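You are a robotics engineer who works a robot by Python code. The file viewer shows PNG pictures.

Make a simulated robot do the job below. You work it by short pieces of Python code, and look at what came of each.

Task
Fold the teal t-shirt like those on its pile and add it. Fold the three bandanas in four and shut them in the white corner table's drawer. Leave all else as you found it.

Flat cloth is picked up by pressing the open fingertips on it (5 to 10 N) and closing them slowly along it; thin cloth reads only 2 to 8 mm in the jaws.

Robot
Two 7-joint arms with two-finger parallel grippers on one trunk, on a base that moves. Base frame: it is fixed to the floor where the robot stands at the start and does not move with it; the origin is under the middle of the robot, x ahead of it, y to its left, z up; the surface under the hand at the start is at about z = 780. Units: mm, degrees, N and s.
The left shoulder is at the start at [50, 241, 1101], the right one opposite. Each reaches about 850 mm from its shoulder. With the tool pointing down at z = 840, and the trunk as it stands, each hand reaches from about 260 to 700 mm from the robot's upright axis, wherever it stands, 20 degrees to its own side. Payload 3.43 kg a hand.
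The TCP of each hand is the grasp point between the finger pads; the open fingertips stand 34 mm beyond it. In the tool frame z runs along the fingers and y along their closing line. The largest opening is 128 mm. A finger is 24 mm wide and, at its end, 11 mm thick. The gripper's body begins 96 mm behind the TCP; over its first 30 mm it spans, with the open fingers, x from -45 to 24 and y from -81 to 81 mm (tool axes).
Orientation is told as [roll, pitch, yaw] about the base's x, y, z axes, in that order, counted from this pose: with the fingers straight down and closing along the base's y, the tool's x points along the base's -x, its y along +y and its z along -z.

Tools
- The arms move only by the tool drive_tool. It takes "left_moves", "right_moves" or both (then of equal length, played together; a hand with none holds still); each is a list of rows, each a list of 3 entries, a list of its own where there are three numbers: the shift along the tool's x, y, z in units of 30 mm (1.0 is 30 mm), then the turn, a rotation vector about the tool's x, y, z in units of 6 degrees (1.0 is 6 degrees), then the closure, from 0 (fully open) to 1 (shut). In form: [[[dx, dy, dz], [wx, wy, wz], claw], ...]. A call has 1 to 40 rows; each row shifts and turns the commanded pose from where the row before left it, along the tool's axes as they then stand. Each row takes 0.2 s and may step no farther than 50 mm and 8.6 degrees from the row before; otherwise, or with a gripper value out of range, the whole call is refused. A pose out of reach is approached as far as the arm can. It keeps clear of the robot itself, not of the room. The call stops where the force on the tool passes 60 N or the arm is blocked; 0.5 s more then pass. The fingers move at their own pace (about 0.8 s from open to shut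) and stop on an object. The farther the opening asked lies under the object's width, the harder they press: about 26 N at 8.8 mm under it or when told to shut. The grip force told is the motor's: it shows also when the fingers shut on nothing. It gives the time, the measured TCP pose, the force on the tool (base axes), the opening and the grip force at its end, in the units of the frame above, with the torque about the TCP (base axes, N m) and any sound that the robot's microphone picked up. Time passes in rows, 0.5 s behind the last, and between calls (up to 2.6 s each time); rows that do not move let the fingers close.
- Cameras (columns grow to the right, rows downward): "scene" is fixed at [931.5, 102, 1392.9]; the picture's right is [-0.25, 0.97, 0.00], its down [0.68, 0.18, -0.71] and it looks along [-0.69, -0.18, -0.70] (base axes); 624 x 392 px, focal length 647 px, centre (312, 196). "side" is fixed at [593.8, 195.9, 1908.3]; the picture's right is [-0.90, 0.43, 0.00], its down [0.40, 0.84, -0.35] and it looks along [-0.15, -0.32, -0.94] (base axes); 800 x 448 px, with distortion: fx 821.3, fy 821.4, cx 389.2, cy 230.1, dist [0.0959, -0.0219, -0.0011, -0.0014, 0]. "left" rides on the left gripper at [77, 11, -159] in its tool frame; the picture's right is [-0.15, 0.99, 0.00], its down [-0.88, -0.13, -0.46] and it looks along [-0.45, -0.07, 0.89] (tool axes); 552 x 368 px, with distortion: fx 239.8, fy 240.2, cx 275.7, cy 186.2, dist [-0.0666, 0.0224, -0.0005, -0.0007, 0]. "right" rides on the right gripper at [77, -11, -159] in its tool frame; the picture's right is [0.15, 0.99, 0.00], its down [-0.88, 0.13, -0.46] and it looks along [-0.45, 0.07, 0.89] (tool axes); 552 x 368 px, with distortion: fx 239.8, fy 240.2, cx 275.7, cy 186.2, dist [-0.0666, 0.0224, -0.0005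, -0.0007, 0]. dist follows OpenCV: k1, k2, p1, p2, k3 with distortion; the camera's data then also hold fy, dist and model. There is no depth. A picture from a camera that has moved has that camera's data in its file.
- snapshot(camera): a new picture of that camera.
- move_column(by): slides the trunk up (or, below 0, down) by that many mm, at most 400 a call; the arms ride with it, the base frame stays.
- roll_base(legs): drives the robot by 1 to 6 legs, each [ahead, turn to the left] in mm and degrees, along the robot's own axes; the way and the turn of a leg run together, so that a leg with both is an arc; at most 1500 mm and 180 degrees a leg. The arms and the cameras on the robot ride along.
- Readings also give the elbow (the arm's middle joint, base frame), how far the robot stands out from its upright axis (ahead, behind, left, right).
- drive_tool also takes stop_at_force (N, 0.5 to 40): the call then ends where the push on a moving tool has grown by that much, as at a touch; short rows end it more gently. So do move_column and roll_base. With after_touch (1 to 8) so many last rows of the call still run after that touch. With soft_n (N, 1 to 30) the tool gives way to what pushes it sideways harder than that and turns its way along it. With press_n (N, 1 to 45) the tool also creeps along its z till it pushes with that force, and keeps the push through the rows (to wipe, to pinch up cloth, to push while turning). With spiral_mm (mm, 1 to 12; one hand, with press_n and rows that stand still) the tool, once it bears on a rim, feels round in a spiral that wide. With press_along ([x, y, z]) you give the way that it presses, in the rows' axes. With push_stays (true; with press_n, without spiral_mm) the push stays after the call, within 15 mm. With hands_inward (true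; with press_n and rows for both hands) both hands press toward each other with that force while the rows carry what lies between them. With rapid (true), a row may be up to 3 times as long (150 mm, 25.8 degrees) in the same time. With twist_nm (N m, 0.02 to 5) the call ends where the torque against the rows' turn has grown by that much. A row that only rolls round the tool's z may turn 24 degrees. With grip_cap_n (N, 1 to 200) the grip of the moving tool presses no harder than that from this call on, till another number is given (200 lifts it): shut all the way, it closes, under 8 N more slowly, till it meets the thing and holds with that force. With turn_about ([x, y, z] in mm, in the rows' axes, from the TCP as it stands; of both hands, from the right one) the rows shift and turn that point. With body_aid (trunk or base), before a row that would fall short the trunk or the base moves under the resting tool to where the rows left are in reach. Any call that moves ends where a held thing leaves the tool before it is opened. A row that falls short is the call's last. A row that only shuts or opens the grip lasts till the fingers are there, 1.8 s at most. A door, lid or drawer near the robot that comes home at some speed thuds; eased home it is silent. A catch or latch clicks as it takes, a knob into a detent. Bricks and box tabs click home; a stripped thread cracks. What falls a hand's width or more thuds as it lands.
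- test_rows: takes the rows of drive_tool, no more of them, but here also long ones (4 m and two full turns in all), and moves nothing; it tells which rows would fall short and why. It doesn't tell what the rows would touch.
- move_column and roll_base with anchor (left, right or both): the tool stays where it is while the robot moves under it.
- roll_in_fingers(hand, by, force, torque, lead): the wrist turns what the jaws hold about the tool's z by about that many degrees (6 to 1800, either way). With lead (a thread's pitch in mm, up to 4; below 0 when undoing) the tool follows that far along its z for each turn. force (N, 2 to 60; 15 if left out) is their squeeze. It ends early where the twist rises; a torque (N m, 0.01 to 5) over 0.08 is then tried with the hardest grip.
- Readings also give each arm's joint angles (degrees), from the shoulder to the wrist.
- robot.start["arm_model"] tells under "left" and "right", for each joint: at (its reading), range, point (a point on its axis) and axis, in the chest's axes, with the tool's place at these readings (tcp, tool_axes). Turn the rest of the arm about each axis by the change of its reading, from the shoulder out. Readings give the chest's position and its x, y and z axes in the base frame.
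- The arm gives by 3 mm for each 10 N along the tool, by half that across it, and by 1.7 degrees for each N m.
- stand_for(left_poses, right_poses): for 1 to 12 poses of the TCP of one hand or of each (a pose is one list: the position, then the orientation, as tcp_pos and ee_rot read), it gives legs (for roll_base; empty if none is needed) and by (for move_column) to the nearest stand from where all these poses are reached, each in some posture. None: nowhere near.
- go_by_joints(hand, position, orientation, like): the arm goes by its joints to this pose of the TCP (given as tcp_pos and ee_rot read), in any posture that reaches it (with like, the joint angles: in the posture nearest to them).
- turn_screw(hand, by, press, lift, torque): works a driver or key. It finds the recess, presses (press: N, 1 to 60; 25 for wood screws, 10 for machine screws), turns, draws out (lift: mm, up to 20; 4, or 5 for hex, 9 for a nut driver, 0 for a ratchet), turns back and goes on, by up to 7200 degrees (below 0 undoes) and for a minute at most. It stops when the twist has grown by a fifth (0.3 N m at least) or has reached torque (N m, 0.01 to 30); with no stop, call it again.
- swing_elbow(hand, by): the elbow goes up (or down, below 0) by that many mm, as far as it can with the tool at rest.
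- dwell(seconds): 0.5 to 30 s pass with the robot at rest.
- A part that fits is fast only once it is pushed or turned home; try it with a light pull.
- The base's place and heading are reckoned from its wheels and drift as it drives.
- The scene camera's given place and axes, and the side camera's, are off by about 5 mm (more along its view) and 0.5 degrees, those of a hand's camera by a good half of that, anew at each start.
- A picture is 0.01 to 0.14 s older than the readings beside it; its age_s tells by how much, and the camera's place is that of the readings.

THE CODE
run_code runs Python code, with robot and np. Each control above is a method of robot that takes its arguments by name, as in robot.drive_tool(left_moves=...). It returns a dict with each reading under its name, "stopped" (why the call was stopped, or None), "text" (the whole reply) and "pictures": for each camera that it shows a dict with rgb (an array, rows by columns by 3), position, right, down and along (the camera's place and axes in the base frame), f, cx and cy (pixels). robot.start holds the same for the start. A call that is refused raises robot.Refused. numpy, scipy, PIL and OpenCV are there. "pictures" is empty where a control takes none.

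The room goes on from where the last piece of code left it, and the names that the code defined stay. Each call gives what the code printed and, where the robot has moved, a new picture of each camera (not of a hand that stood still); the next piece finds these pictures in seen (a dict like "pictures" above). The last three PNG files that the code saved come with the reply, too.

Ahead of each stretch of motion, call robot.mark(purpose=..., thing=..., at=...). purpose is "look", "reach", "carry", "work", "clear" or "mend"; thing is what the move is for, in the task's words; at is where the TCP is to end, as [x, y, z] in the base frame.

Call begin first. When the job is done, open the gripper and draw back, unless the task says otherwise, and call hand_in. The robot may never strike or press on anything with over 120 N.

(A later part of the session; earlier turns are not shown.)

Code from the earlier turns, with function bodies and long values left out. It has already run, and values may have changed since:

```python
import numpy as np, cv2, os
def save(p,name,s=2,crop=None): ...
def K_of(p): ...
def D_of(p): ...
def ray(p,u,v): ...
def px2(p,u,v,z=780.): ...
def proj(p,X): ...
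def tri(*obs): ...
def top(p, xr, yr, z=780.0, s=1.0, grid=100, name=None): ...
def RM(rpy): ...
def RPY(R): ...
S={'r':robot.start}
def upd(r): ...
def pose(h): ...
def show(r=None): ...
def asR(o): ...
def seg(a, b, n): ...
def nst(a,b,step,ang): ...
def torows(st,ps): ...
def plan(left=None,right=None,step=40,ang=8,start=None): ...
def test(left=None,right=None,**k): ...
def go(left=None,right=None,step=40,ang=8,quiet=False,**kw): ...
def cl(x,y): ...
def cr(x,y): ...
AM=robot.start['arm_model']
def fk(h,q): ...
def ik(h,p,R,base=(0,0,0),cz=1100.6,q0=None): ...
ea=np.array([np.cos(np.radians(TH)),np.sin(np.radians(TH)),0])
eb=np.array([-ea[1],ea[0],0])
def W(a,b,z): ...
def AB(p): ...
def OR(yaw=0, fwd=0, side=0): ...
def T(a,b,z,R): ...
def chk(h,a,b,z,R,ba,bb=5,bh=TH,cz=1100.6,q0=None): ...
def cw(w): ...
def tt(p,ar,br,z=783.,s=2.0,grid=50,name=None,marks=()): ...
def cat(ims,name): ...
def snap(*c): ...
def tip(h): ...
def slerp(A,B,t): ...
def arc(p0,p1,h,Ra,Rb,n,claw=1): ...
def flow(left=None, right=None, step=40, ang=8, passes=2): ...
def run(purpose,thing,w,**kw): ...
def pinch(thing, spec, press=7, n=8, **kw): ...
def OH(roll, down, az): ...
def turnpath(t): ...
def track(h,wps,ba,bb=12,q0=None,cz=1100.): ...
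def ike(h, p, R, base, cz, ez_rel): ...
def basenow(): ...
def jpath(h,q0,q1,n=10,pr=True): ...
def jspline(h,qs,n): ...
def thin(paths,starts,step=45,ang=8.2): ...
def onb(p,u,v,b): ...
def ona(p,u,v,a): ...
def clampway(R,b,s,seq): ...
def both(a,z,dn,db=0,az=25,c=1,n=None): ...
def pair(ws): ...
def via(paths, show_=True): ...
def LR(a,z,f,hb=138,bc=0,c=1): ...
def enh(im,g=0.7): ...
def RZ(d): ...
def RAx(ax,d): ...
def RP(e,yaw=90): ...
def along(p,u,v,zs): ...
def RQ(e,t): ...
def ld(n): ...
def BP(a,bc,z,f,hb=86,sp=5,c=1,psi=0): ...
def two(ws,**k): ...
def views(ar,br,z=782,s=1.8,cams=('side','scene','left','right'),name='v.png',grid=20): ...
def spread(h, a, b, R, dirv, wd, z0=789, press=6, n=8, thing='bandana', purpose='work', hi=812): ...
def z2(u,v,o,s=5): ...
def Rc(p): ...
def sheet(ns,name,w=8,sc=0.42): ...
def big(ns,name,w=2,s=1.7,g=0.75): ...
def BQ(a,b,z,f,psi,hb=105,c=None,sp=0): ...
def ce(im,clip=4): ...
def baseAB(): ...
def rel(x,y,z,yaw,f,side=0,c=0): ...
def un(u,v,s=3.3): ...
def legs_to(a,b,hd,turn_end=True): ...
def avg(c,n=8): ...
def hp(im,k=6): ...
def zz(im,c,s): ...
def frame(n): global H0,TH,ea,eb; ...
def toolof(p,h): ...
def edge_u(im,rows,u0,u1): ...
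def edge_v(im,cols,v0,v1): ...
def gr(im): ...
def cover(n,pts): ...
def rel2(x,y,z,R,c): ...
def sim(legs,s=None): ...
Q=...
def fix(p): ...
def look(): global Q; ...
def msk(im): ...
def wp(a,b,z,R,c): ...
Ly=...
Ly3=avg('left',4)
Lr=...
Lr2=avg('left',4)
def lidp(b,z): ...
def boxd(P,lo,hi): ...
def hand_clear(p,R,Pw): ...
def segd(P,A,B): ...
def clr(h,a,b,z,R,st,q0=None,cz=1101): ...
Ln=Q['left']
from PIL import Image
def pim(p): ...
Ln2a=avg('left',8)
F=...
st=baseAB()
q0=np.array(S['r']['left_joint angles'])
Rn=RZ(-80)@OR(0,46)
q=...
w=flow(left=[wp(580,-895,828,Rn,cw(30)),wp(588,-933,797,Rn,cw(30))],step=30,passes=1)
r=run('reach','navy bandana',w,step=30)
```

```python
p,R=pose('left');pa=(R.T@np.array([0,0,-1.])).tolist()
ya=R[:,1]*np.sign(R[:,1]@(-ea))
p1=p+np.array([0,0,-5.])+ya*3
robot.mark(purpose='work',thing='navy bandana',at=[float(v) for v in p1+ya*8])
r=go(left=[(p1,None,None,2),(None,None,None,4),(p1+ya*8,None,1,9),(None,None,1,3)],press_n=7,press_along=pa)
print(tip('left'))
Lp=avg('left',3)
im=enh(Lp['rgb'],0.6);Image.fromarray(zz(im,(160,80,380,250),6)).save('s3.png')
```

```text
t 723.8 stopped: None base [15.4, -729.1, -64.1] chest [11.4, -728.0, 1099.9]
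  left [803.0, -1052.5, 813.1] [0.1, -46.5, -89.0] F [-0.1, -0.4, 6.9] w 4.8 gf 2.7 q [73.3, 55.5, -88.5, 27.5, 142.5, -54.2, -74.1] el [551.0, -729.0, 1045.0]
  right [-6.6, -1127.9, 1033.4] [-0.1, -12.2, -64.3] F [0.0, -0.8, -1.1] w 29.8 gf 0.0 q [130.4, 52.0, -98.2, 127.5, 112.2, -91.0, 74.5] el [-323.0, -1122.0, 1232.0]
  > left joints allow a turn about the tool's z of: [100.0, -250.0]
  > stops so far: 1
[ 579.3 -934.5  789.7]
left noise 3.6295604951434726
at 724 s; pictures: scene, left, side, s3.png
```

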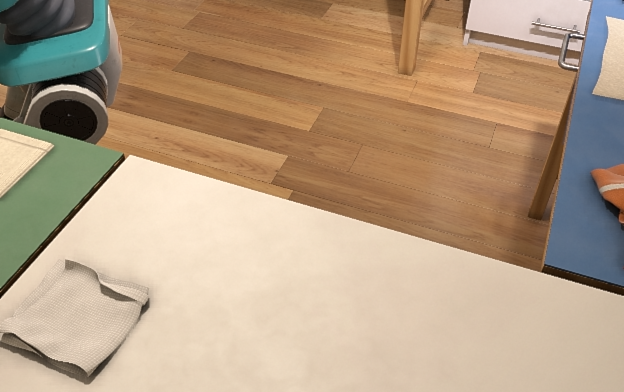

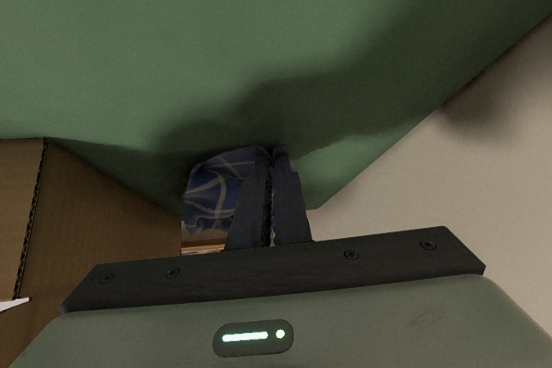

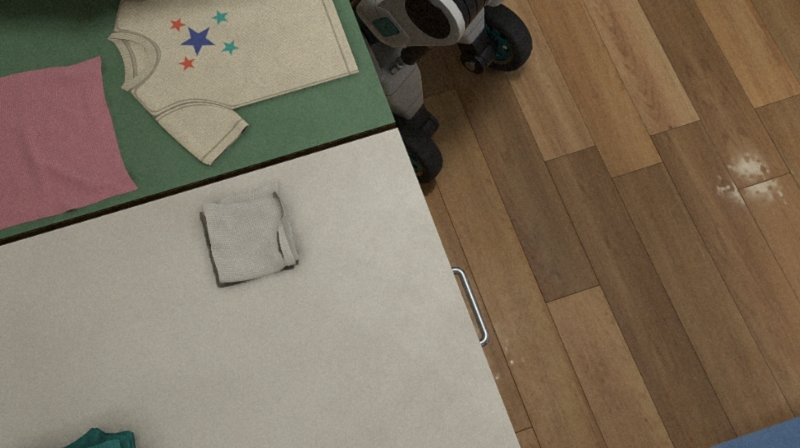

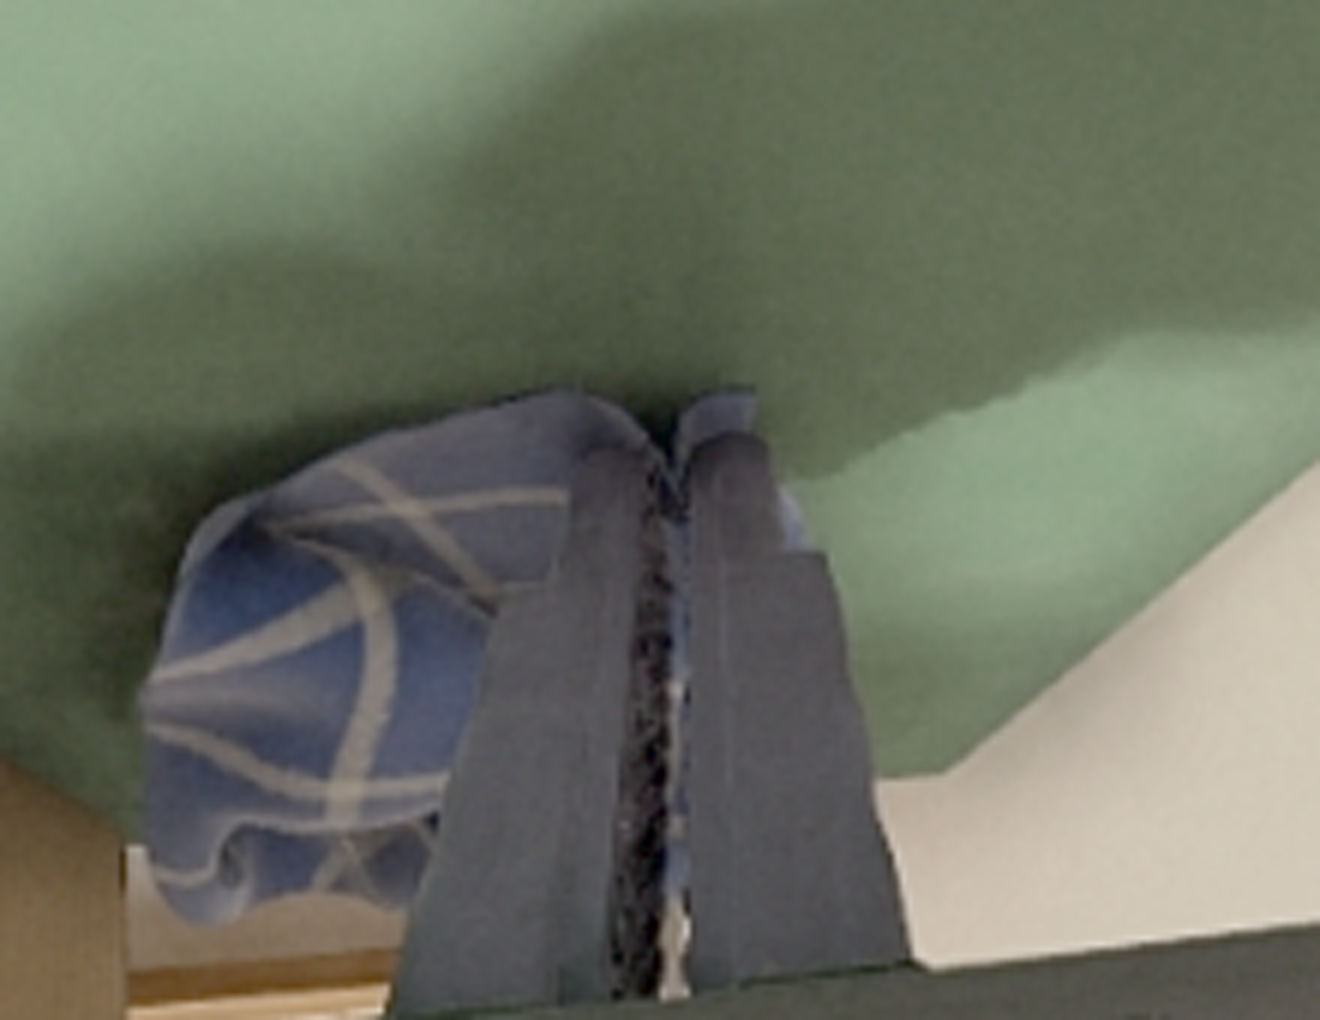

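```python
st=baseAB();q=np.array(S['r']['left_joint angles'])
print(AM['left']['range'])
PP=[(570,-870,830,-76,48),(545,-770,920,-60,52),(490,-700,1070,-38,58),(450,-680,1210,-22,66),(430,-670,1330,-12,76)]
for P_ in PP:
    q=clr('left',*P_[:3],RZ(P_[3])@OR(0,P_[4]),st,q)
w=flow(left=[wp(*P_[:3],RZ(P_[3])@OR(0,P_[4]),1) for P_ in PP],step=40)
print(len(w['left']),robot.test_rows(**plan(w['left'],None,48,8.4))['text'])
```

```text
[[-66.0, 170.0], [-23.0, 147.0], [-147.0, 147.0], [2.0, 144.0], [-164.0, 164.0], [-115.0, 115.0], [-172.0, 172.0]]
left (570, -870, 830) err 0 [ 76.  74. -90.  53. 139. -47. -65.] hand 30 forearm 107 elbow [ 264. -534. 1076.] wrist [ 521. -675. 1011.]
left (545, -770, 920) err 0 [ 74. 101. -80.  86. 121. -37. -35.] hand 64 forearm 185 elbow [ 196. -410. 1116.] wrist [ 439. -586. 1086.]
left (490, -700, 1070) err 0 [ 73. 123. -60. 114.  90. -43.  17.] hand 90 forearm 294 elbow [ 104. -347. 1157.] wrist [ 310. -559. 1213.]
left (450, -680, 1210) err 0 [ 61. 130. -30. 121.  83. -58.  45.] hand 187 forearm 375 elbow [  76. -349. 1208.] wrist [ 221. -588. 1320.]
left (430, -670, 1330) err 0 [ 47. 139. -10. 115.  82. -62.  57.] hand 250 forearm 419 elbow [  45. -373. 1273.] wrist [ 174. -616. 1395.]
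18 every row is in reach
at 724 s; pictures: scene, side
```

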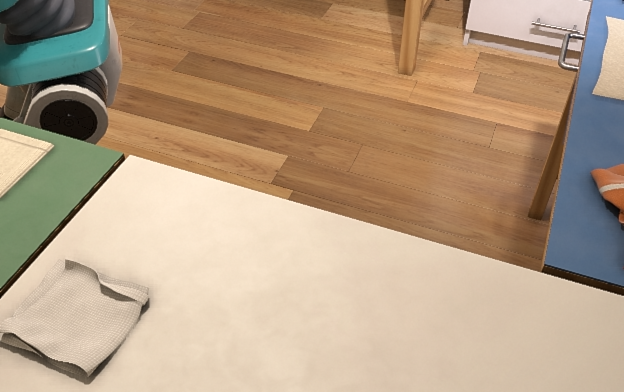

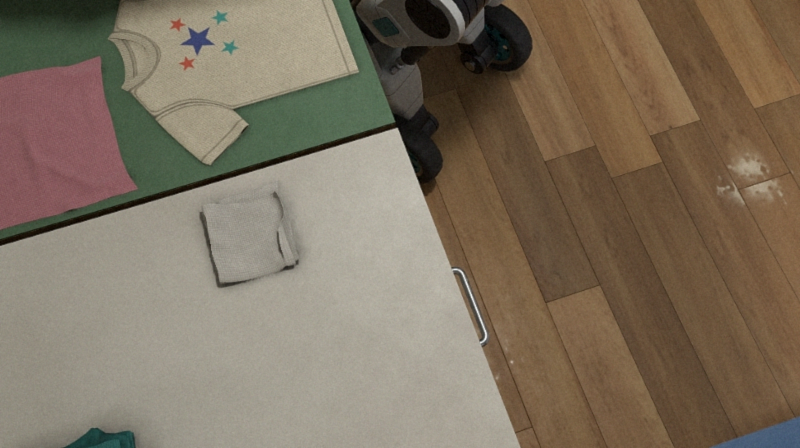

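```python
PP=[(573,-870,830,-79,47),(550,-770,920,-62,52),(505,-710,1070,-38,58),(480,-695,1210,-22,64),(470,-690,1310,-14,72)]
pr,Rr_=pose('right');Rr2=RZ(-5)@OR(0,42);tr=tip('right');te=np.array([-100,-1120,1030.])
wl=[wp(*P_[:3],RZ(P_[3])@OR(0,P_[4]),1) for P_ in PP]
wr=[wp(*(tr+(te-tr)*t),slerp(Rr_,Rr2,t),cw(30)) for t in(0.1,0.3,0.55,0.8,1)]
w=flow(left=wl,right=wr,step=30)
r=run('carry','navy bandana',w)
look();Image.fromarray(zz(enh(Q['right']['rgb']),(0,0,552,368),2.5)).save('s1.png')
```

```text
t 728.9 stopped: None base [15.4, -729.1, -64.1] chest [12.1, -728.2, 1100.1]
  left [706.4, -807.4, 1317.6] [0.6, -71.6, -24.0] F [-1.6, 0.4, -0.9] w 1.9 gf 26.4 q [42.4, 115.4, 2.6, 108.9, 70.4, -79.8, 48.2] el [470.0, -479.0, 1212.0]
  right [81.6, -1145.4, 1055.7] [-0.1, -41.8, -14.1] F [-1.7, 0.7, 0.2] w 29.8 gf 0.1 q [117.9, 63.4, -90.7, 131.6, 100.3, -60.5, 22.9] el [-365.0, -1119.0, 1173.0]
  > left joints allow a turn about the tool's z of: [220.0, -130.0]
  > right joints allow a turn about the tool's z of: [150.0, -190.0]
  > stops so far: 1
tips [ 471.2 -691.8 1306.9] [  -99.5 -1120.4  1030.4]
at 729 s; pictures: scene, right, left, side, s1.png
```

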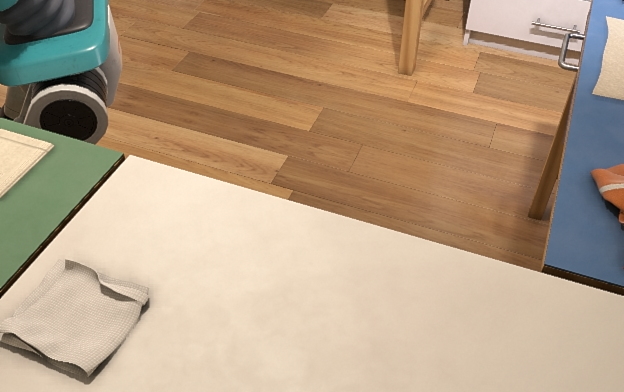

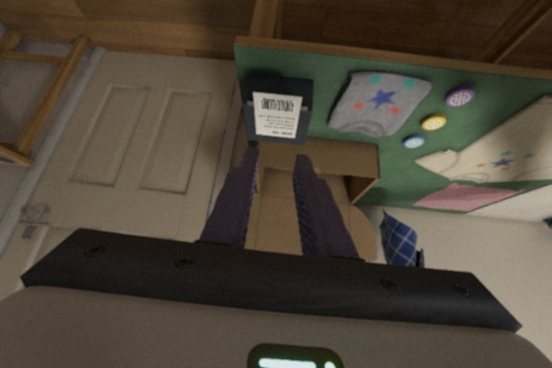

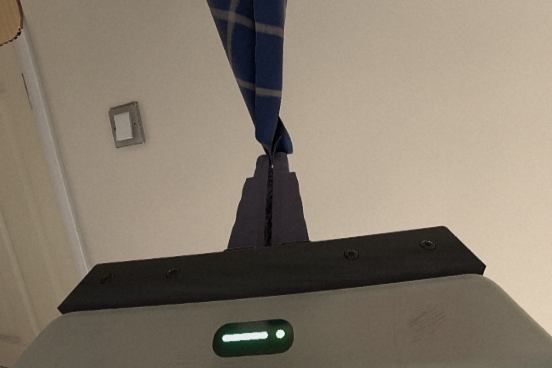

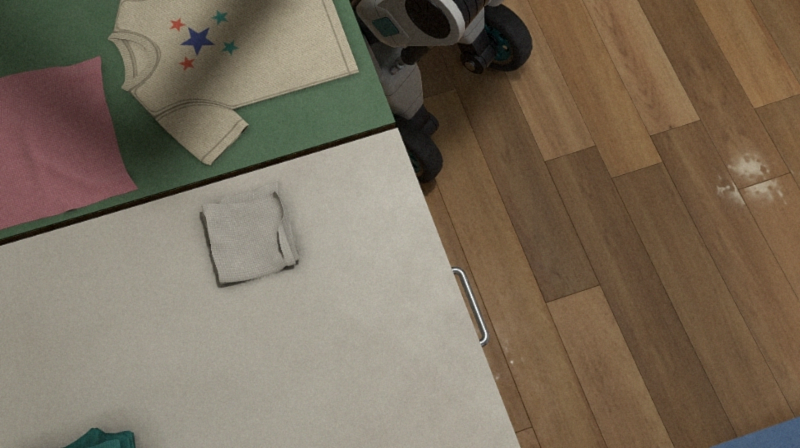

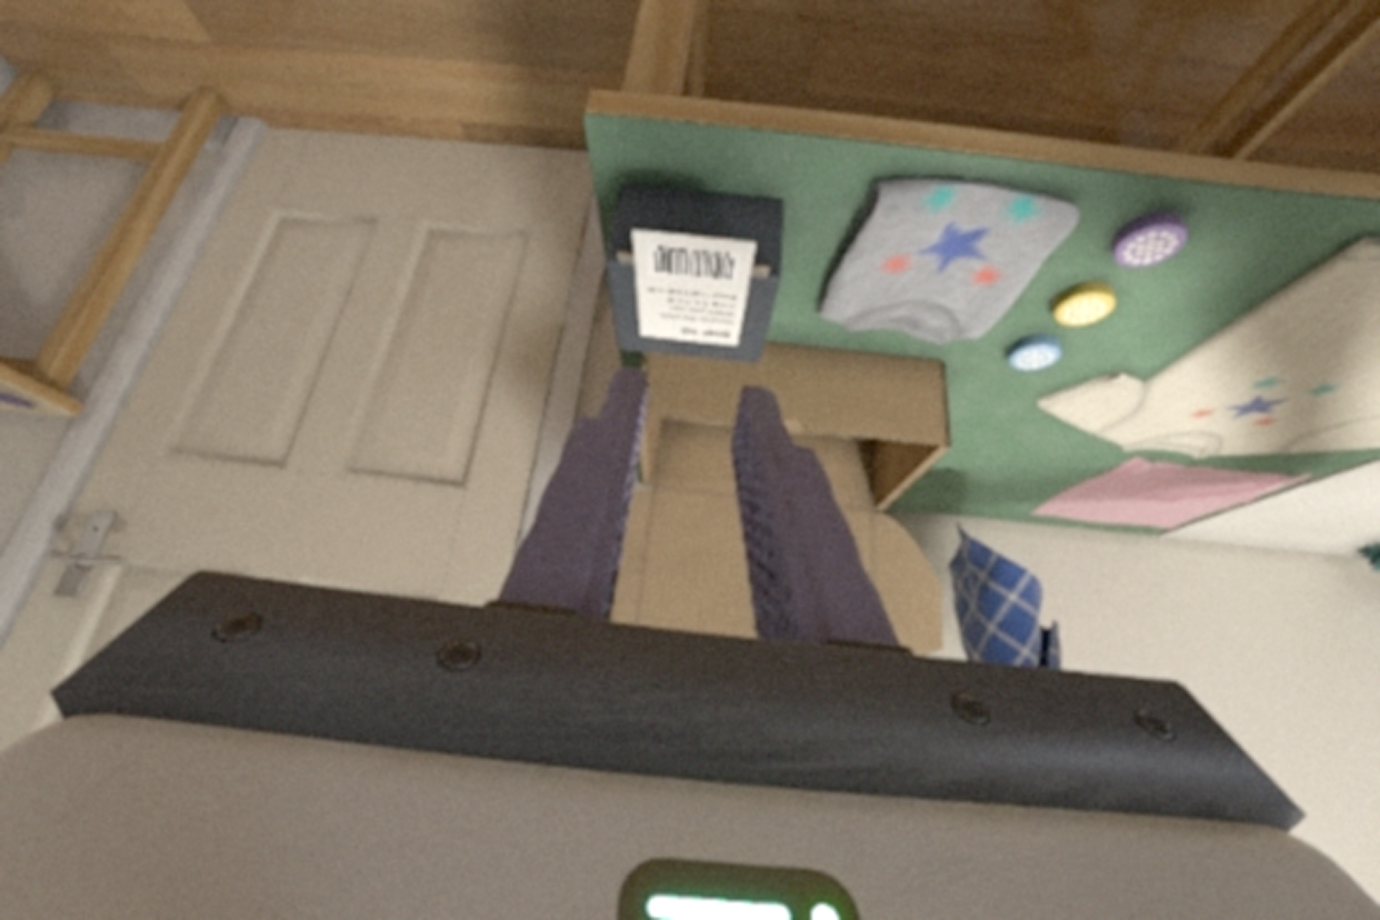

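```python
Rh=avg('right',6)
Image.fromarray(zz(enh(Rh['rgb']),(350,190,460,285),10)).save('s2.png')
def onvert(p,u,v,ab):
    o,d=ray(p,u,v);o=AB(o);d=np.array([d@ea,d@eb,d[2]]);t=((np.array(ab)-o[:2])@d[:2])/(d[:2]@d[:2]);return (o+t*d).round()
for uv in[(384,210),(422,249),(416,249),(415,232)]: print(uv,onvert(Rh,*uv,tip('left')[:2]))
```

```text
right noise 2.6848894397231
(384, 210) [ 497. -746.  865.]
(422, 249) [ 448. -655.  995.]
(416, 249) [ 457. -669.  995.]
(415, 232) [ 456. -667.  942.]
at 730 s; pictures: s2.png
```

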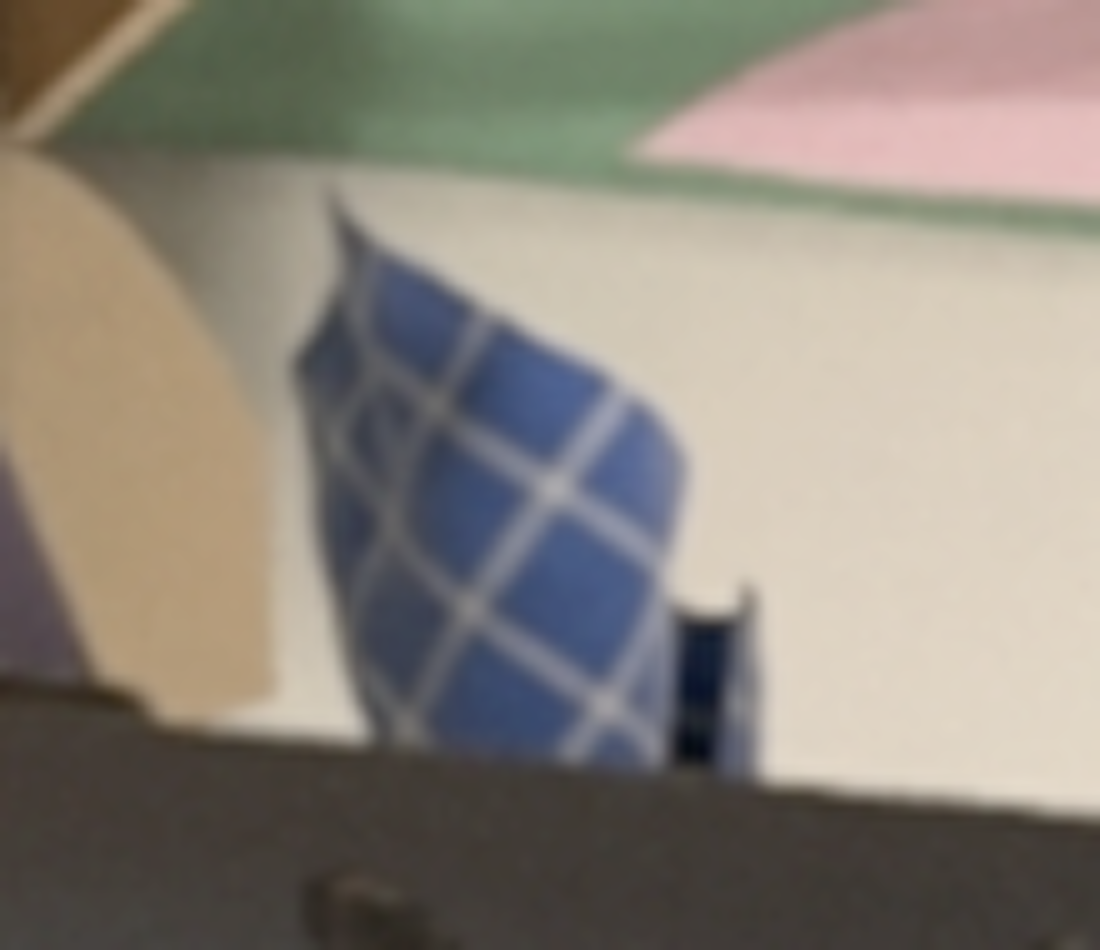

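```python
from scipy.optimize import least_squares
tgt=np.array([-512,-50,0.])
def legs_of(x): return [[x[0],0],[x[1],32],[x[2],23]]
s=least_squares(lambda x:np.r_[sim(legs_of(x))[:2]-tgt[:2],(x[1]+120)*0.01],[-600,-120,200]);legs=legs_of(s.x);print(np.round(legs),sim(legs))
def track(legs,pts,n=4):
    s0=np.array(baseAB());h=np.radians(s0[2]);M=np.array([[np.cos(h),np.sin(h)],[-np.sin(h),np.cos(h)]])
    rel=[M@(np.array(p[:2])-s0[:2]) for p in pts];cur=tuple(s0)
    for L,t in legs:
        for k in range(1,n+1):
            c=sim([[L*k/n,t*k/n]],cur);h=np.radians(c[2]);M2=np.array([[np.cos(h),-np.sin(h)],[np.sin(h),np.cos(h)]])
            print(c.round(),[(c[:2]+M2@r_).round().tolist() for r_ in rel])
        cur=tuple(c)
track(legs,[tip('left'),tip('right')])
print(S['r']['stands out'])
import os;print(sorted(os.listdir('pics'),key=lambda f:os.path.getmtime('pics/'+f))[-60:])
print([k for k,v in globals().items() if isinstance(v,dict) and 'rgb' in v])
```

```text
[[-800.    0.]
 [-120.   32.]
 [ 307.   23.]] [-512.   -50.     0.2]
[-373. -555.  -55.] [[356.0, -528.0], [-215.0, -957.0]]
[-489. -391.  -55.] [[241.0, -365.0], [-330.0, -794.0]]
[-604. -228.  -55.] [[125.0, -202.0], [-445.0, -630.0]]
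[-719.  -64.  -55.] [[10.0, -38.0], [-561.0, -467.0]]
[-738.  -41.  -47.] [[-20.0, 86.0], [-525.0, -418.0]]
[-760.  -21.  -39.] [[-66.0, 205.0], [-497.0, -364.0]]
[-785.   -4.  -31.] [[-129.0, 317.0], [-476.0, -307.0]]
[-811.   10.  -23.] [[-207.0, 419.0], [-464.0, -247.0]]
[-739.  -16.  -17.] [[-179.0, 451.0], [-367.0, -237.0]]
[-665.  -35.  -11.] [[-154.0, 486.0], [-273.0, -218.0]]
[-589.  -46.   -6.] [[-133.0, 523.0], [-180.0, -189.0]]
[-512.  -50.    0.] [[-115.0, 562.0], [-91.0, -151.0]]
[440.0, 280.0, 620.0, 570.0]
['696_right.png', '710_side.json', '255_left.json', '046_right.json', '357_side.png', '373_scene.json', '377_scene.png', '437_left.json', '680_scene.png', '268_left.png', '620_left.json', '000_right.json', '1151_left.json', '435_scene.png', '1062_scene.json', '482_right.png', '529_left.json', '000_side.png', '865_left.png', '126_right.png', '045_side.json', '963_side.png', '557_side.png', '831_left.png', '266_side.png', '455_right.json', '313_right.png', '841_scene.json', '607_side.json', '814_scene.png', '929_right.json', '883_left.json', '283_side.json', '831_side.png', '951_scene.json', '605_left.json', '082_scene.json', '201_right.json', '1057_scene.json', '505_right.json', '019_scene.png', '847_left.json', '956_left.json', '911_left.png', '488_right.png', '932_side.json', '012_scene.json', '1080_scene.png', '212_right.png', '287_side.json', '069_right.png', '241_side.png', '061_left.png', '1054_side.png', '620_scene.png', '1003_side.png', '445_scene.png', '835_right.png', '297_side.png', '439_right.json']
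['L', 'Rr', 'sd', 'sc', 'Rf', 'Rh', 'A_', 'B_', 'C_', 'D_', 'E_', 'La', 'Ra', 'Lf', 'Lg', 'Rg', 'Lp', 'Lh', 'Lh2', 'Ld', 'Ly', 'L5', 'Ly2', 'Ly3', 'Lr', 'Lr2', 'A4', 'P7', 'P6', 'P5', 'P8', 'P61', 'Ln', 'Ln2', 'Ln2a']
at 730 s; pictures: none, as the robot has not moved
```

```python
ims=[np.ascontiguousarray(cv2.resize(enh(p['rgb']),None,fx=1.6,fy=1.6,interpolation=cv2.INTER_CUBIC)) for p in(Ly,Ly3,Lr,Lr2)]
for im,p in zip(ims,(Ly,Ly3,Lr,Lr2)):
    print(AB(p['position']).round())
    for c in[(-115,557,865),(-115,557,780),(-60,230,780)]:
        u,v=proj(p,W(*c))[0]*1.6
        if abs(u)<5000: cv2.drawMarker(im,(int(u),int(v)),(255,0,0),cv2.MARKER_CROSS,14,1)
Image.fromarray(np.vstack([np.hstack(ims[:2]),np.hstack(ims[2:])])).save('s3.png')
```

```text
[ -78.  415. 1076.]
[-55. 432. 939.]
[-443.  376. 1072.]
[-468.  358.  987.]
at 730 s; pictures: s3.png
```

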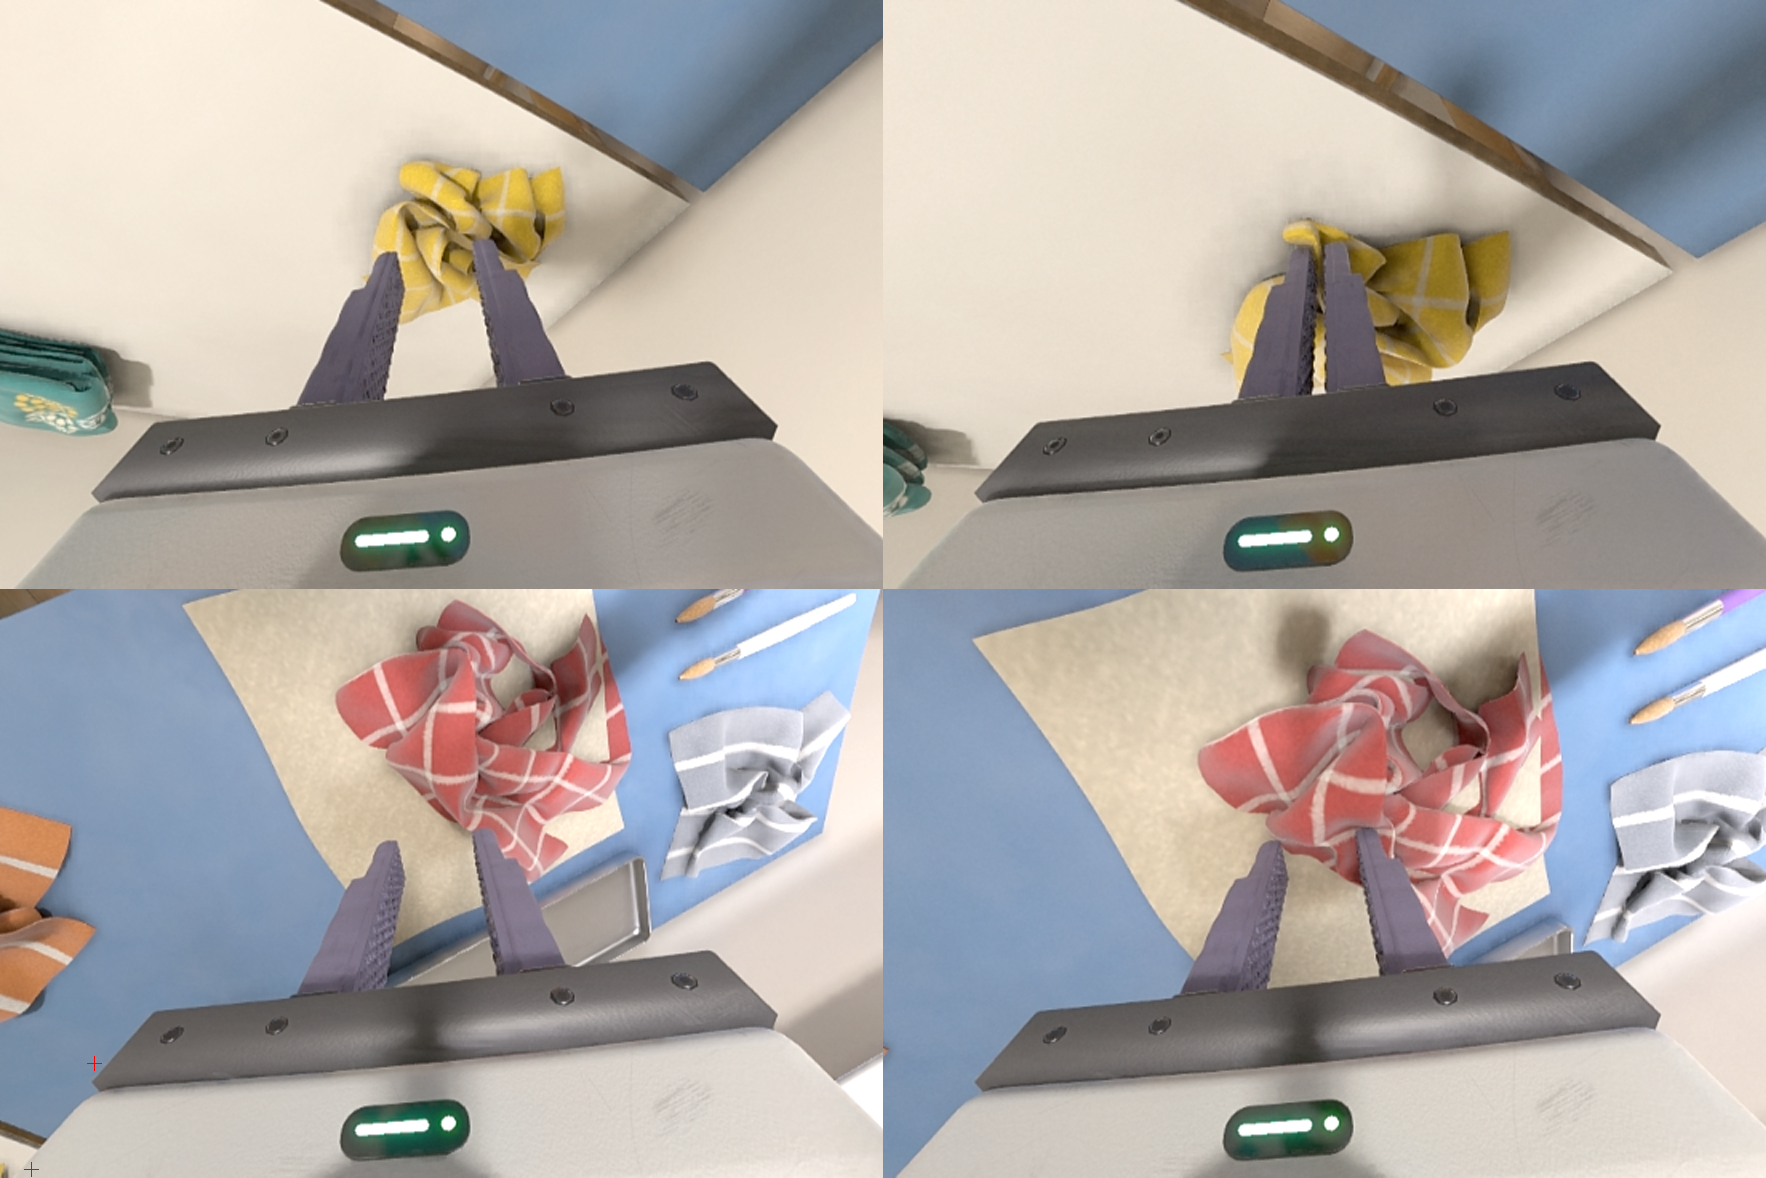

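```python
legs=[[-800,0],[0,59],[205,-4]];print(sim(legs))
robot.mark(purpose='carry',thing='navy bandana',at=[float(v) for v in W(-135,555,1318)])
r=upd(robot.roll_base(legs=legs));show(r);print(baseAB(),tip('left'),tip('right'))
look();Image.fromarray(zz(enh(Q['right']['rgb']),(0,0,552,368),2.5)).save('s1.png')
```

```text
[-514.4  -56.4    0.2]
t 738.8 stopped: None base [-136.9, -36.4, -9.2] chest [-138.7, -36.5, 1100.1]
  left [324.2, 487.1, 1317.3] [0.8, -71.5, 30.7] F [0.0, -2.1, 0.8] w 1.9 gf 25.8 q [42.3, 115.3, 2.7, 108.8, 70.6, -79.7, 48.1] el [-80.0, 482.0, 1212.0]
  right [243.1, -218.0, 1054.8] [0.0, -42.1, 40.8] F [-0.7, 0.5, 0.1] w 29.8 gf 0.1 q [117.7, 63.7, -90.7, 131.9, 99.9, -60.0, 23.1] el [-36.0, -570.0, 1172.0]
  > stops so far: 1
(np.float64(-518.6417899676911), np.float64(-59.752945471934325), 0.10000000000000142) [-122.1  552.9 1306.5] [ -97.9 -159.7 1029.6]
at 739 s; pictures: scene, right, left, side, s1.png
```

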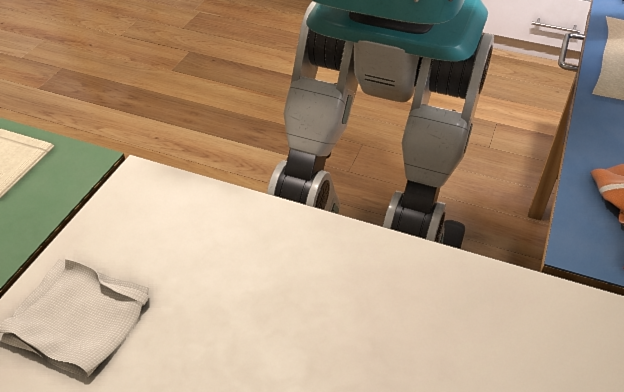

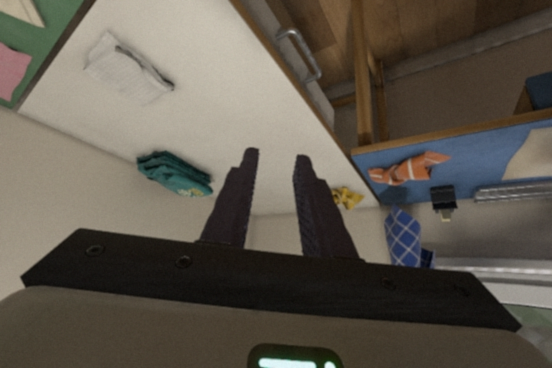

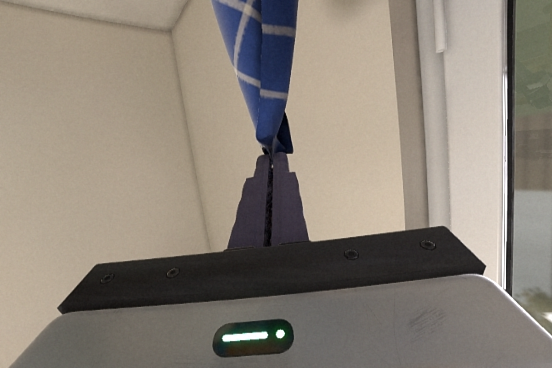

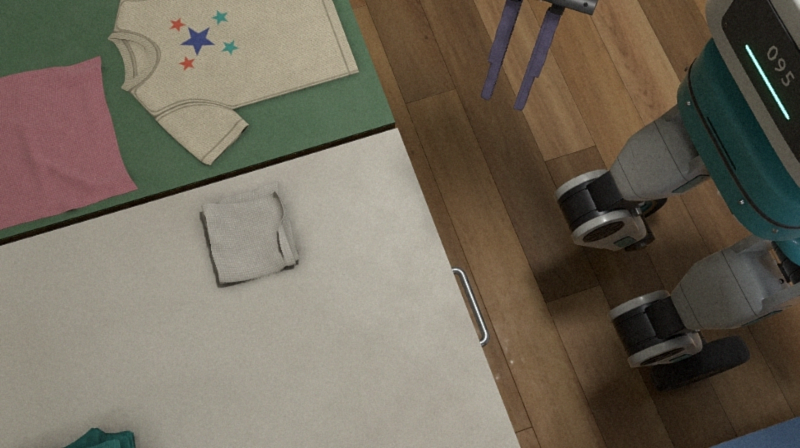

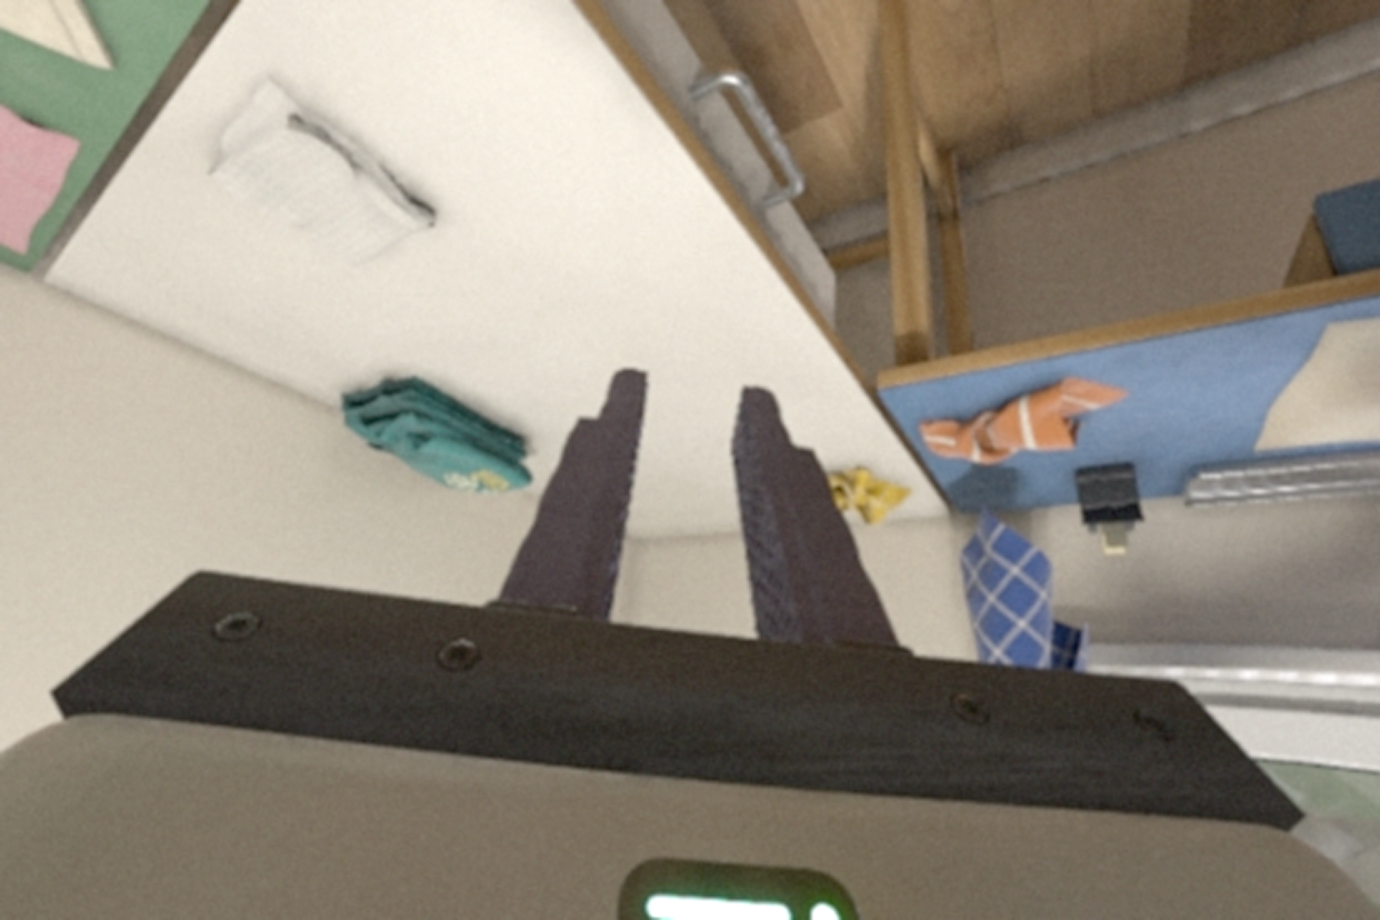

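```python
p,R=pose('right');t_=p+34*R[:,2]
print(proj(Q['side'],[t_+R[:,1]*20.5,t_-R[:,1]*20.5]))
Image.fromarray(zz(Q['side']['rgb'],(470,70,550,130),12)).save('s2.png')
Rl1=RZ(18)@OR(0,70);Rl2=RZ(0)@OR(0,66)
w=flow(left=[wp(-70,300,1305,Rl1,1),wp(-60,130,1270,RZ(5)@OR(0,67),1),wp(-60,80,1245,Rl2,1)],step=28)
r=run('carry','navy bandana',w)
```

```text
[[520.8 105.7]
 [488.6  94.8]]
t 745.3 stopped: None base [-136.4, -36.5, -9.2] chest [-138.2, -36.4, 1099.5]
  left [306.0, 32.4, 1258.0] [-0.2, -66.1, -9.0] F [-3.5, -1.5, 0.1] w 1.9 gf 25.5 q [-8.8, 142.1, 64.1, 124.8, 90.7, -69.8, 84.2] el [25.0, 360.0, 1351.0]
  right [243.6, -218.0, 1054.7] [0.0, -42.1, 40.8] F [-1.4, -0.1, 0.5] w 29.8 gf 0.0 q [117.7, 63.7, -90.7, 131.8, 100.0, -60.1, 23.1] el [-35.0, -570.0, 1172.0]
  > left joints allow a turn about the tool's z of: [250.0, -90.0]
  > stops so far: 1
tips [ -59.8   80.2 1244.2] [ -97.4 -159.6 1029.5]
at 745 s; pictures: scene, left, side, s2.png
```

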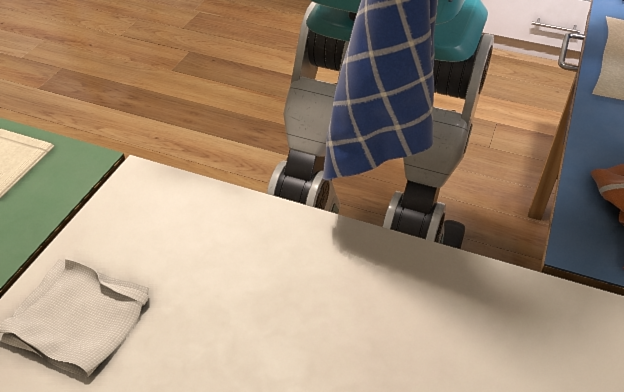

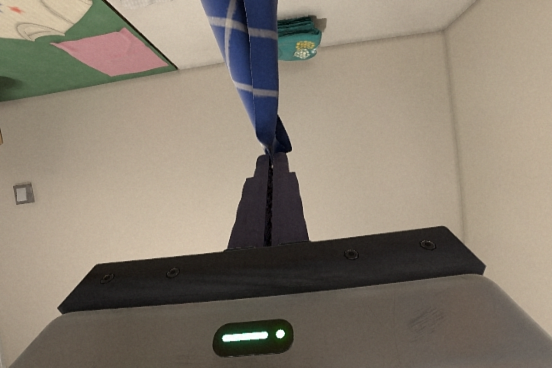

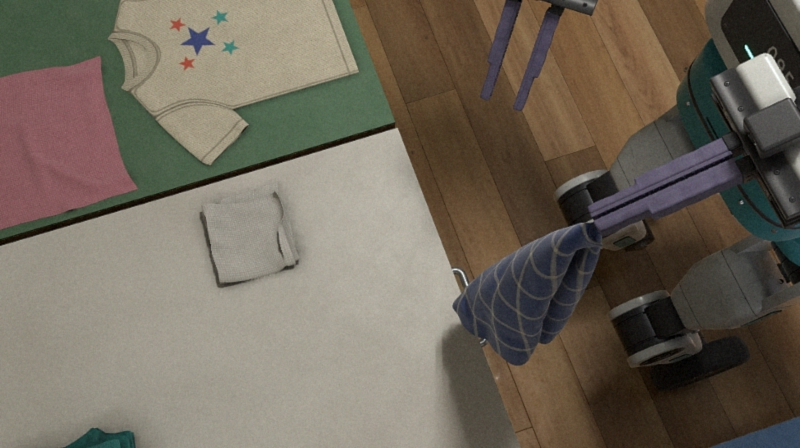

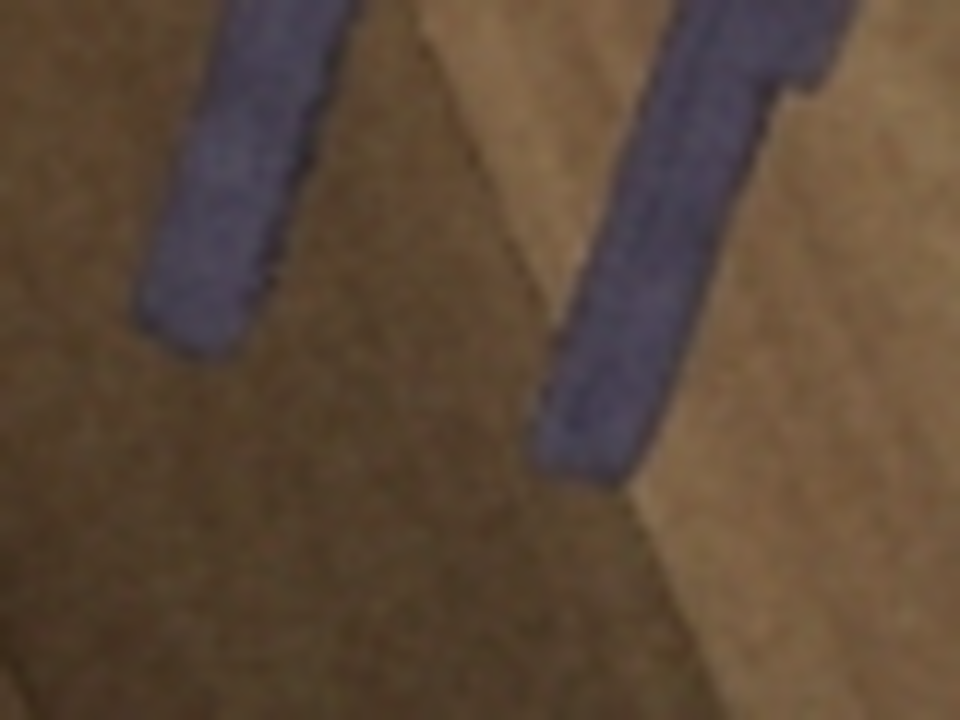

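```python
Rh=avg('right',8);Sd=fix(avg('side',6));Sc=fix(avg('scene',4));Lh=avg('left',4)
Image.fromarray(zz(enh(Rh['rgb'],0.6),(260,70,440,280),5)).save('s1.png')
cat([zz(enh(Sd['rgb'],0.6),(440,200,630,380),5),zz(enh(Sc['rgb'],0.7),(310,0,450,190),4.7)],'s3.png')
Image.fromarray(zz(enh(Lh['rgb'],0.7),(180,0,320,190),5)).save('s4.png')
```

```text
right noise 4.833350814245285
side noise 2.1129917785619265
scene noise 0.5678695671836457
left noise 3.1681419465670317
at 748 s; pictures: s1.png, s3.png, s4.png
```

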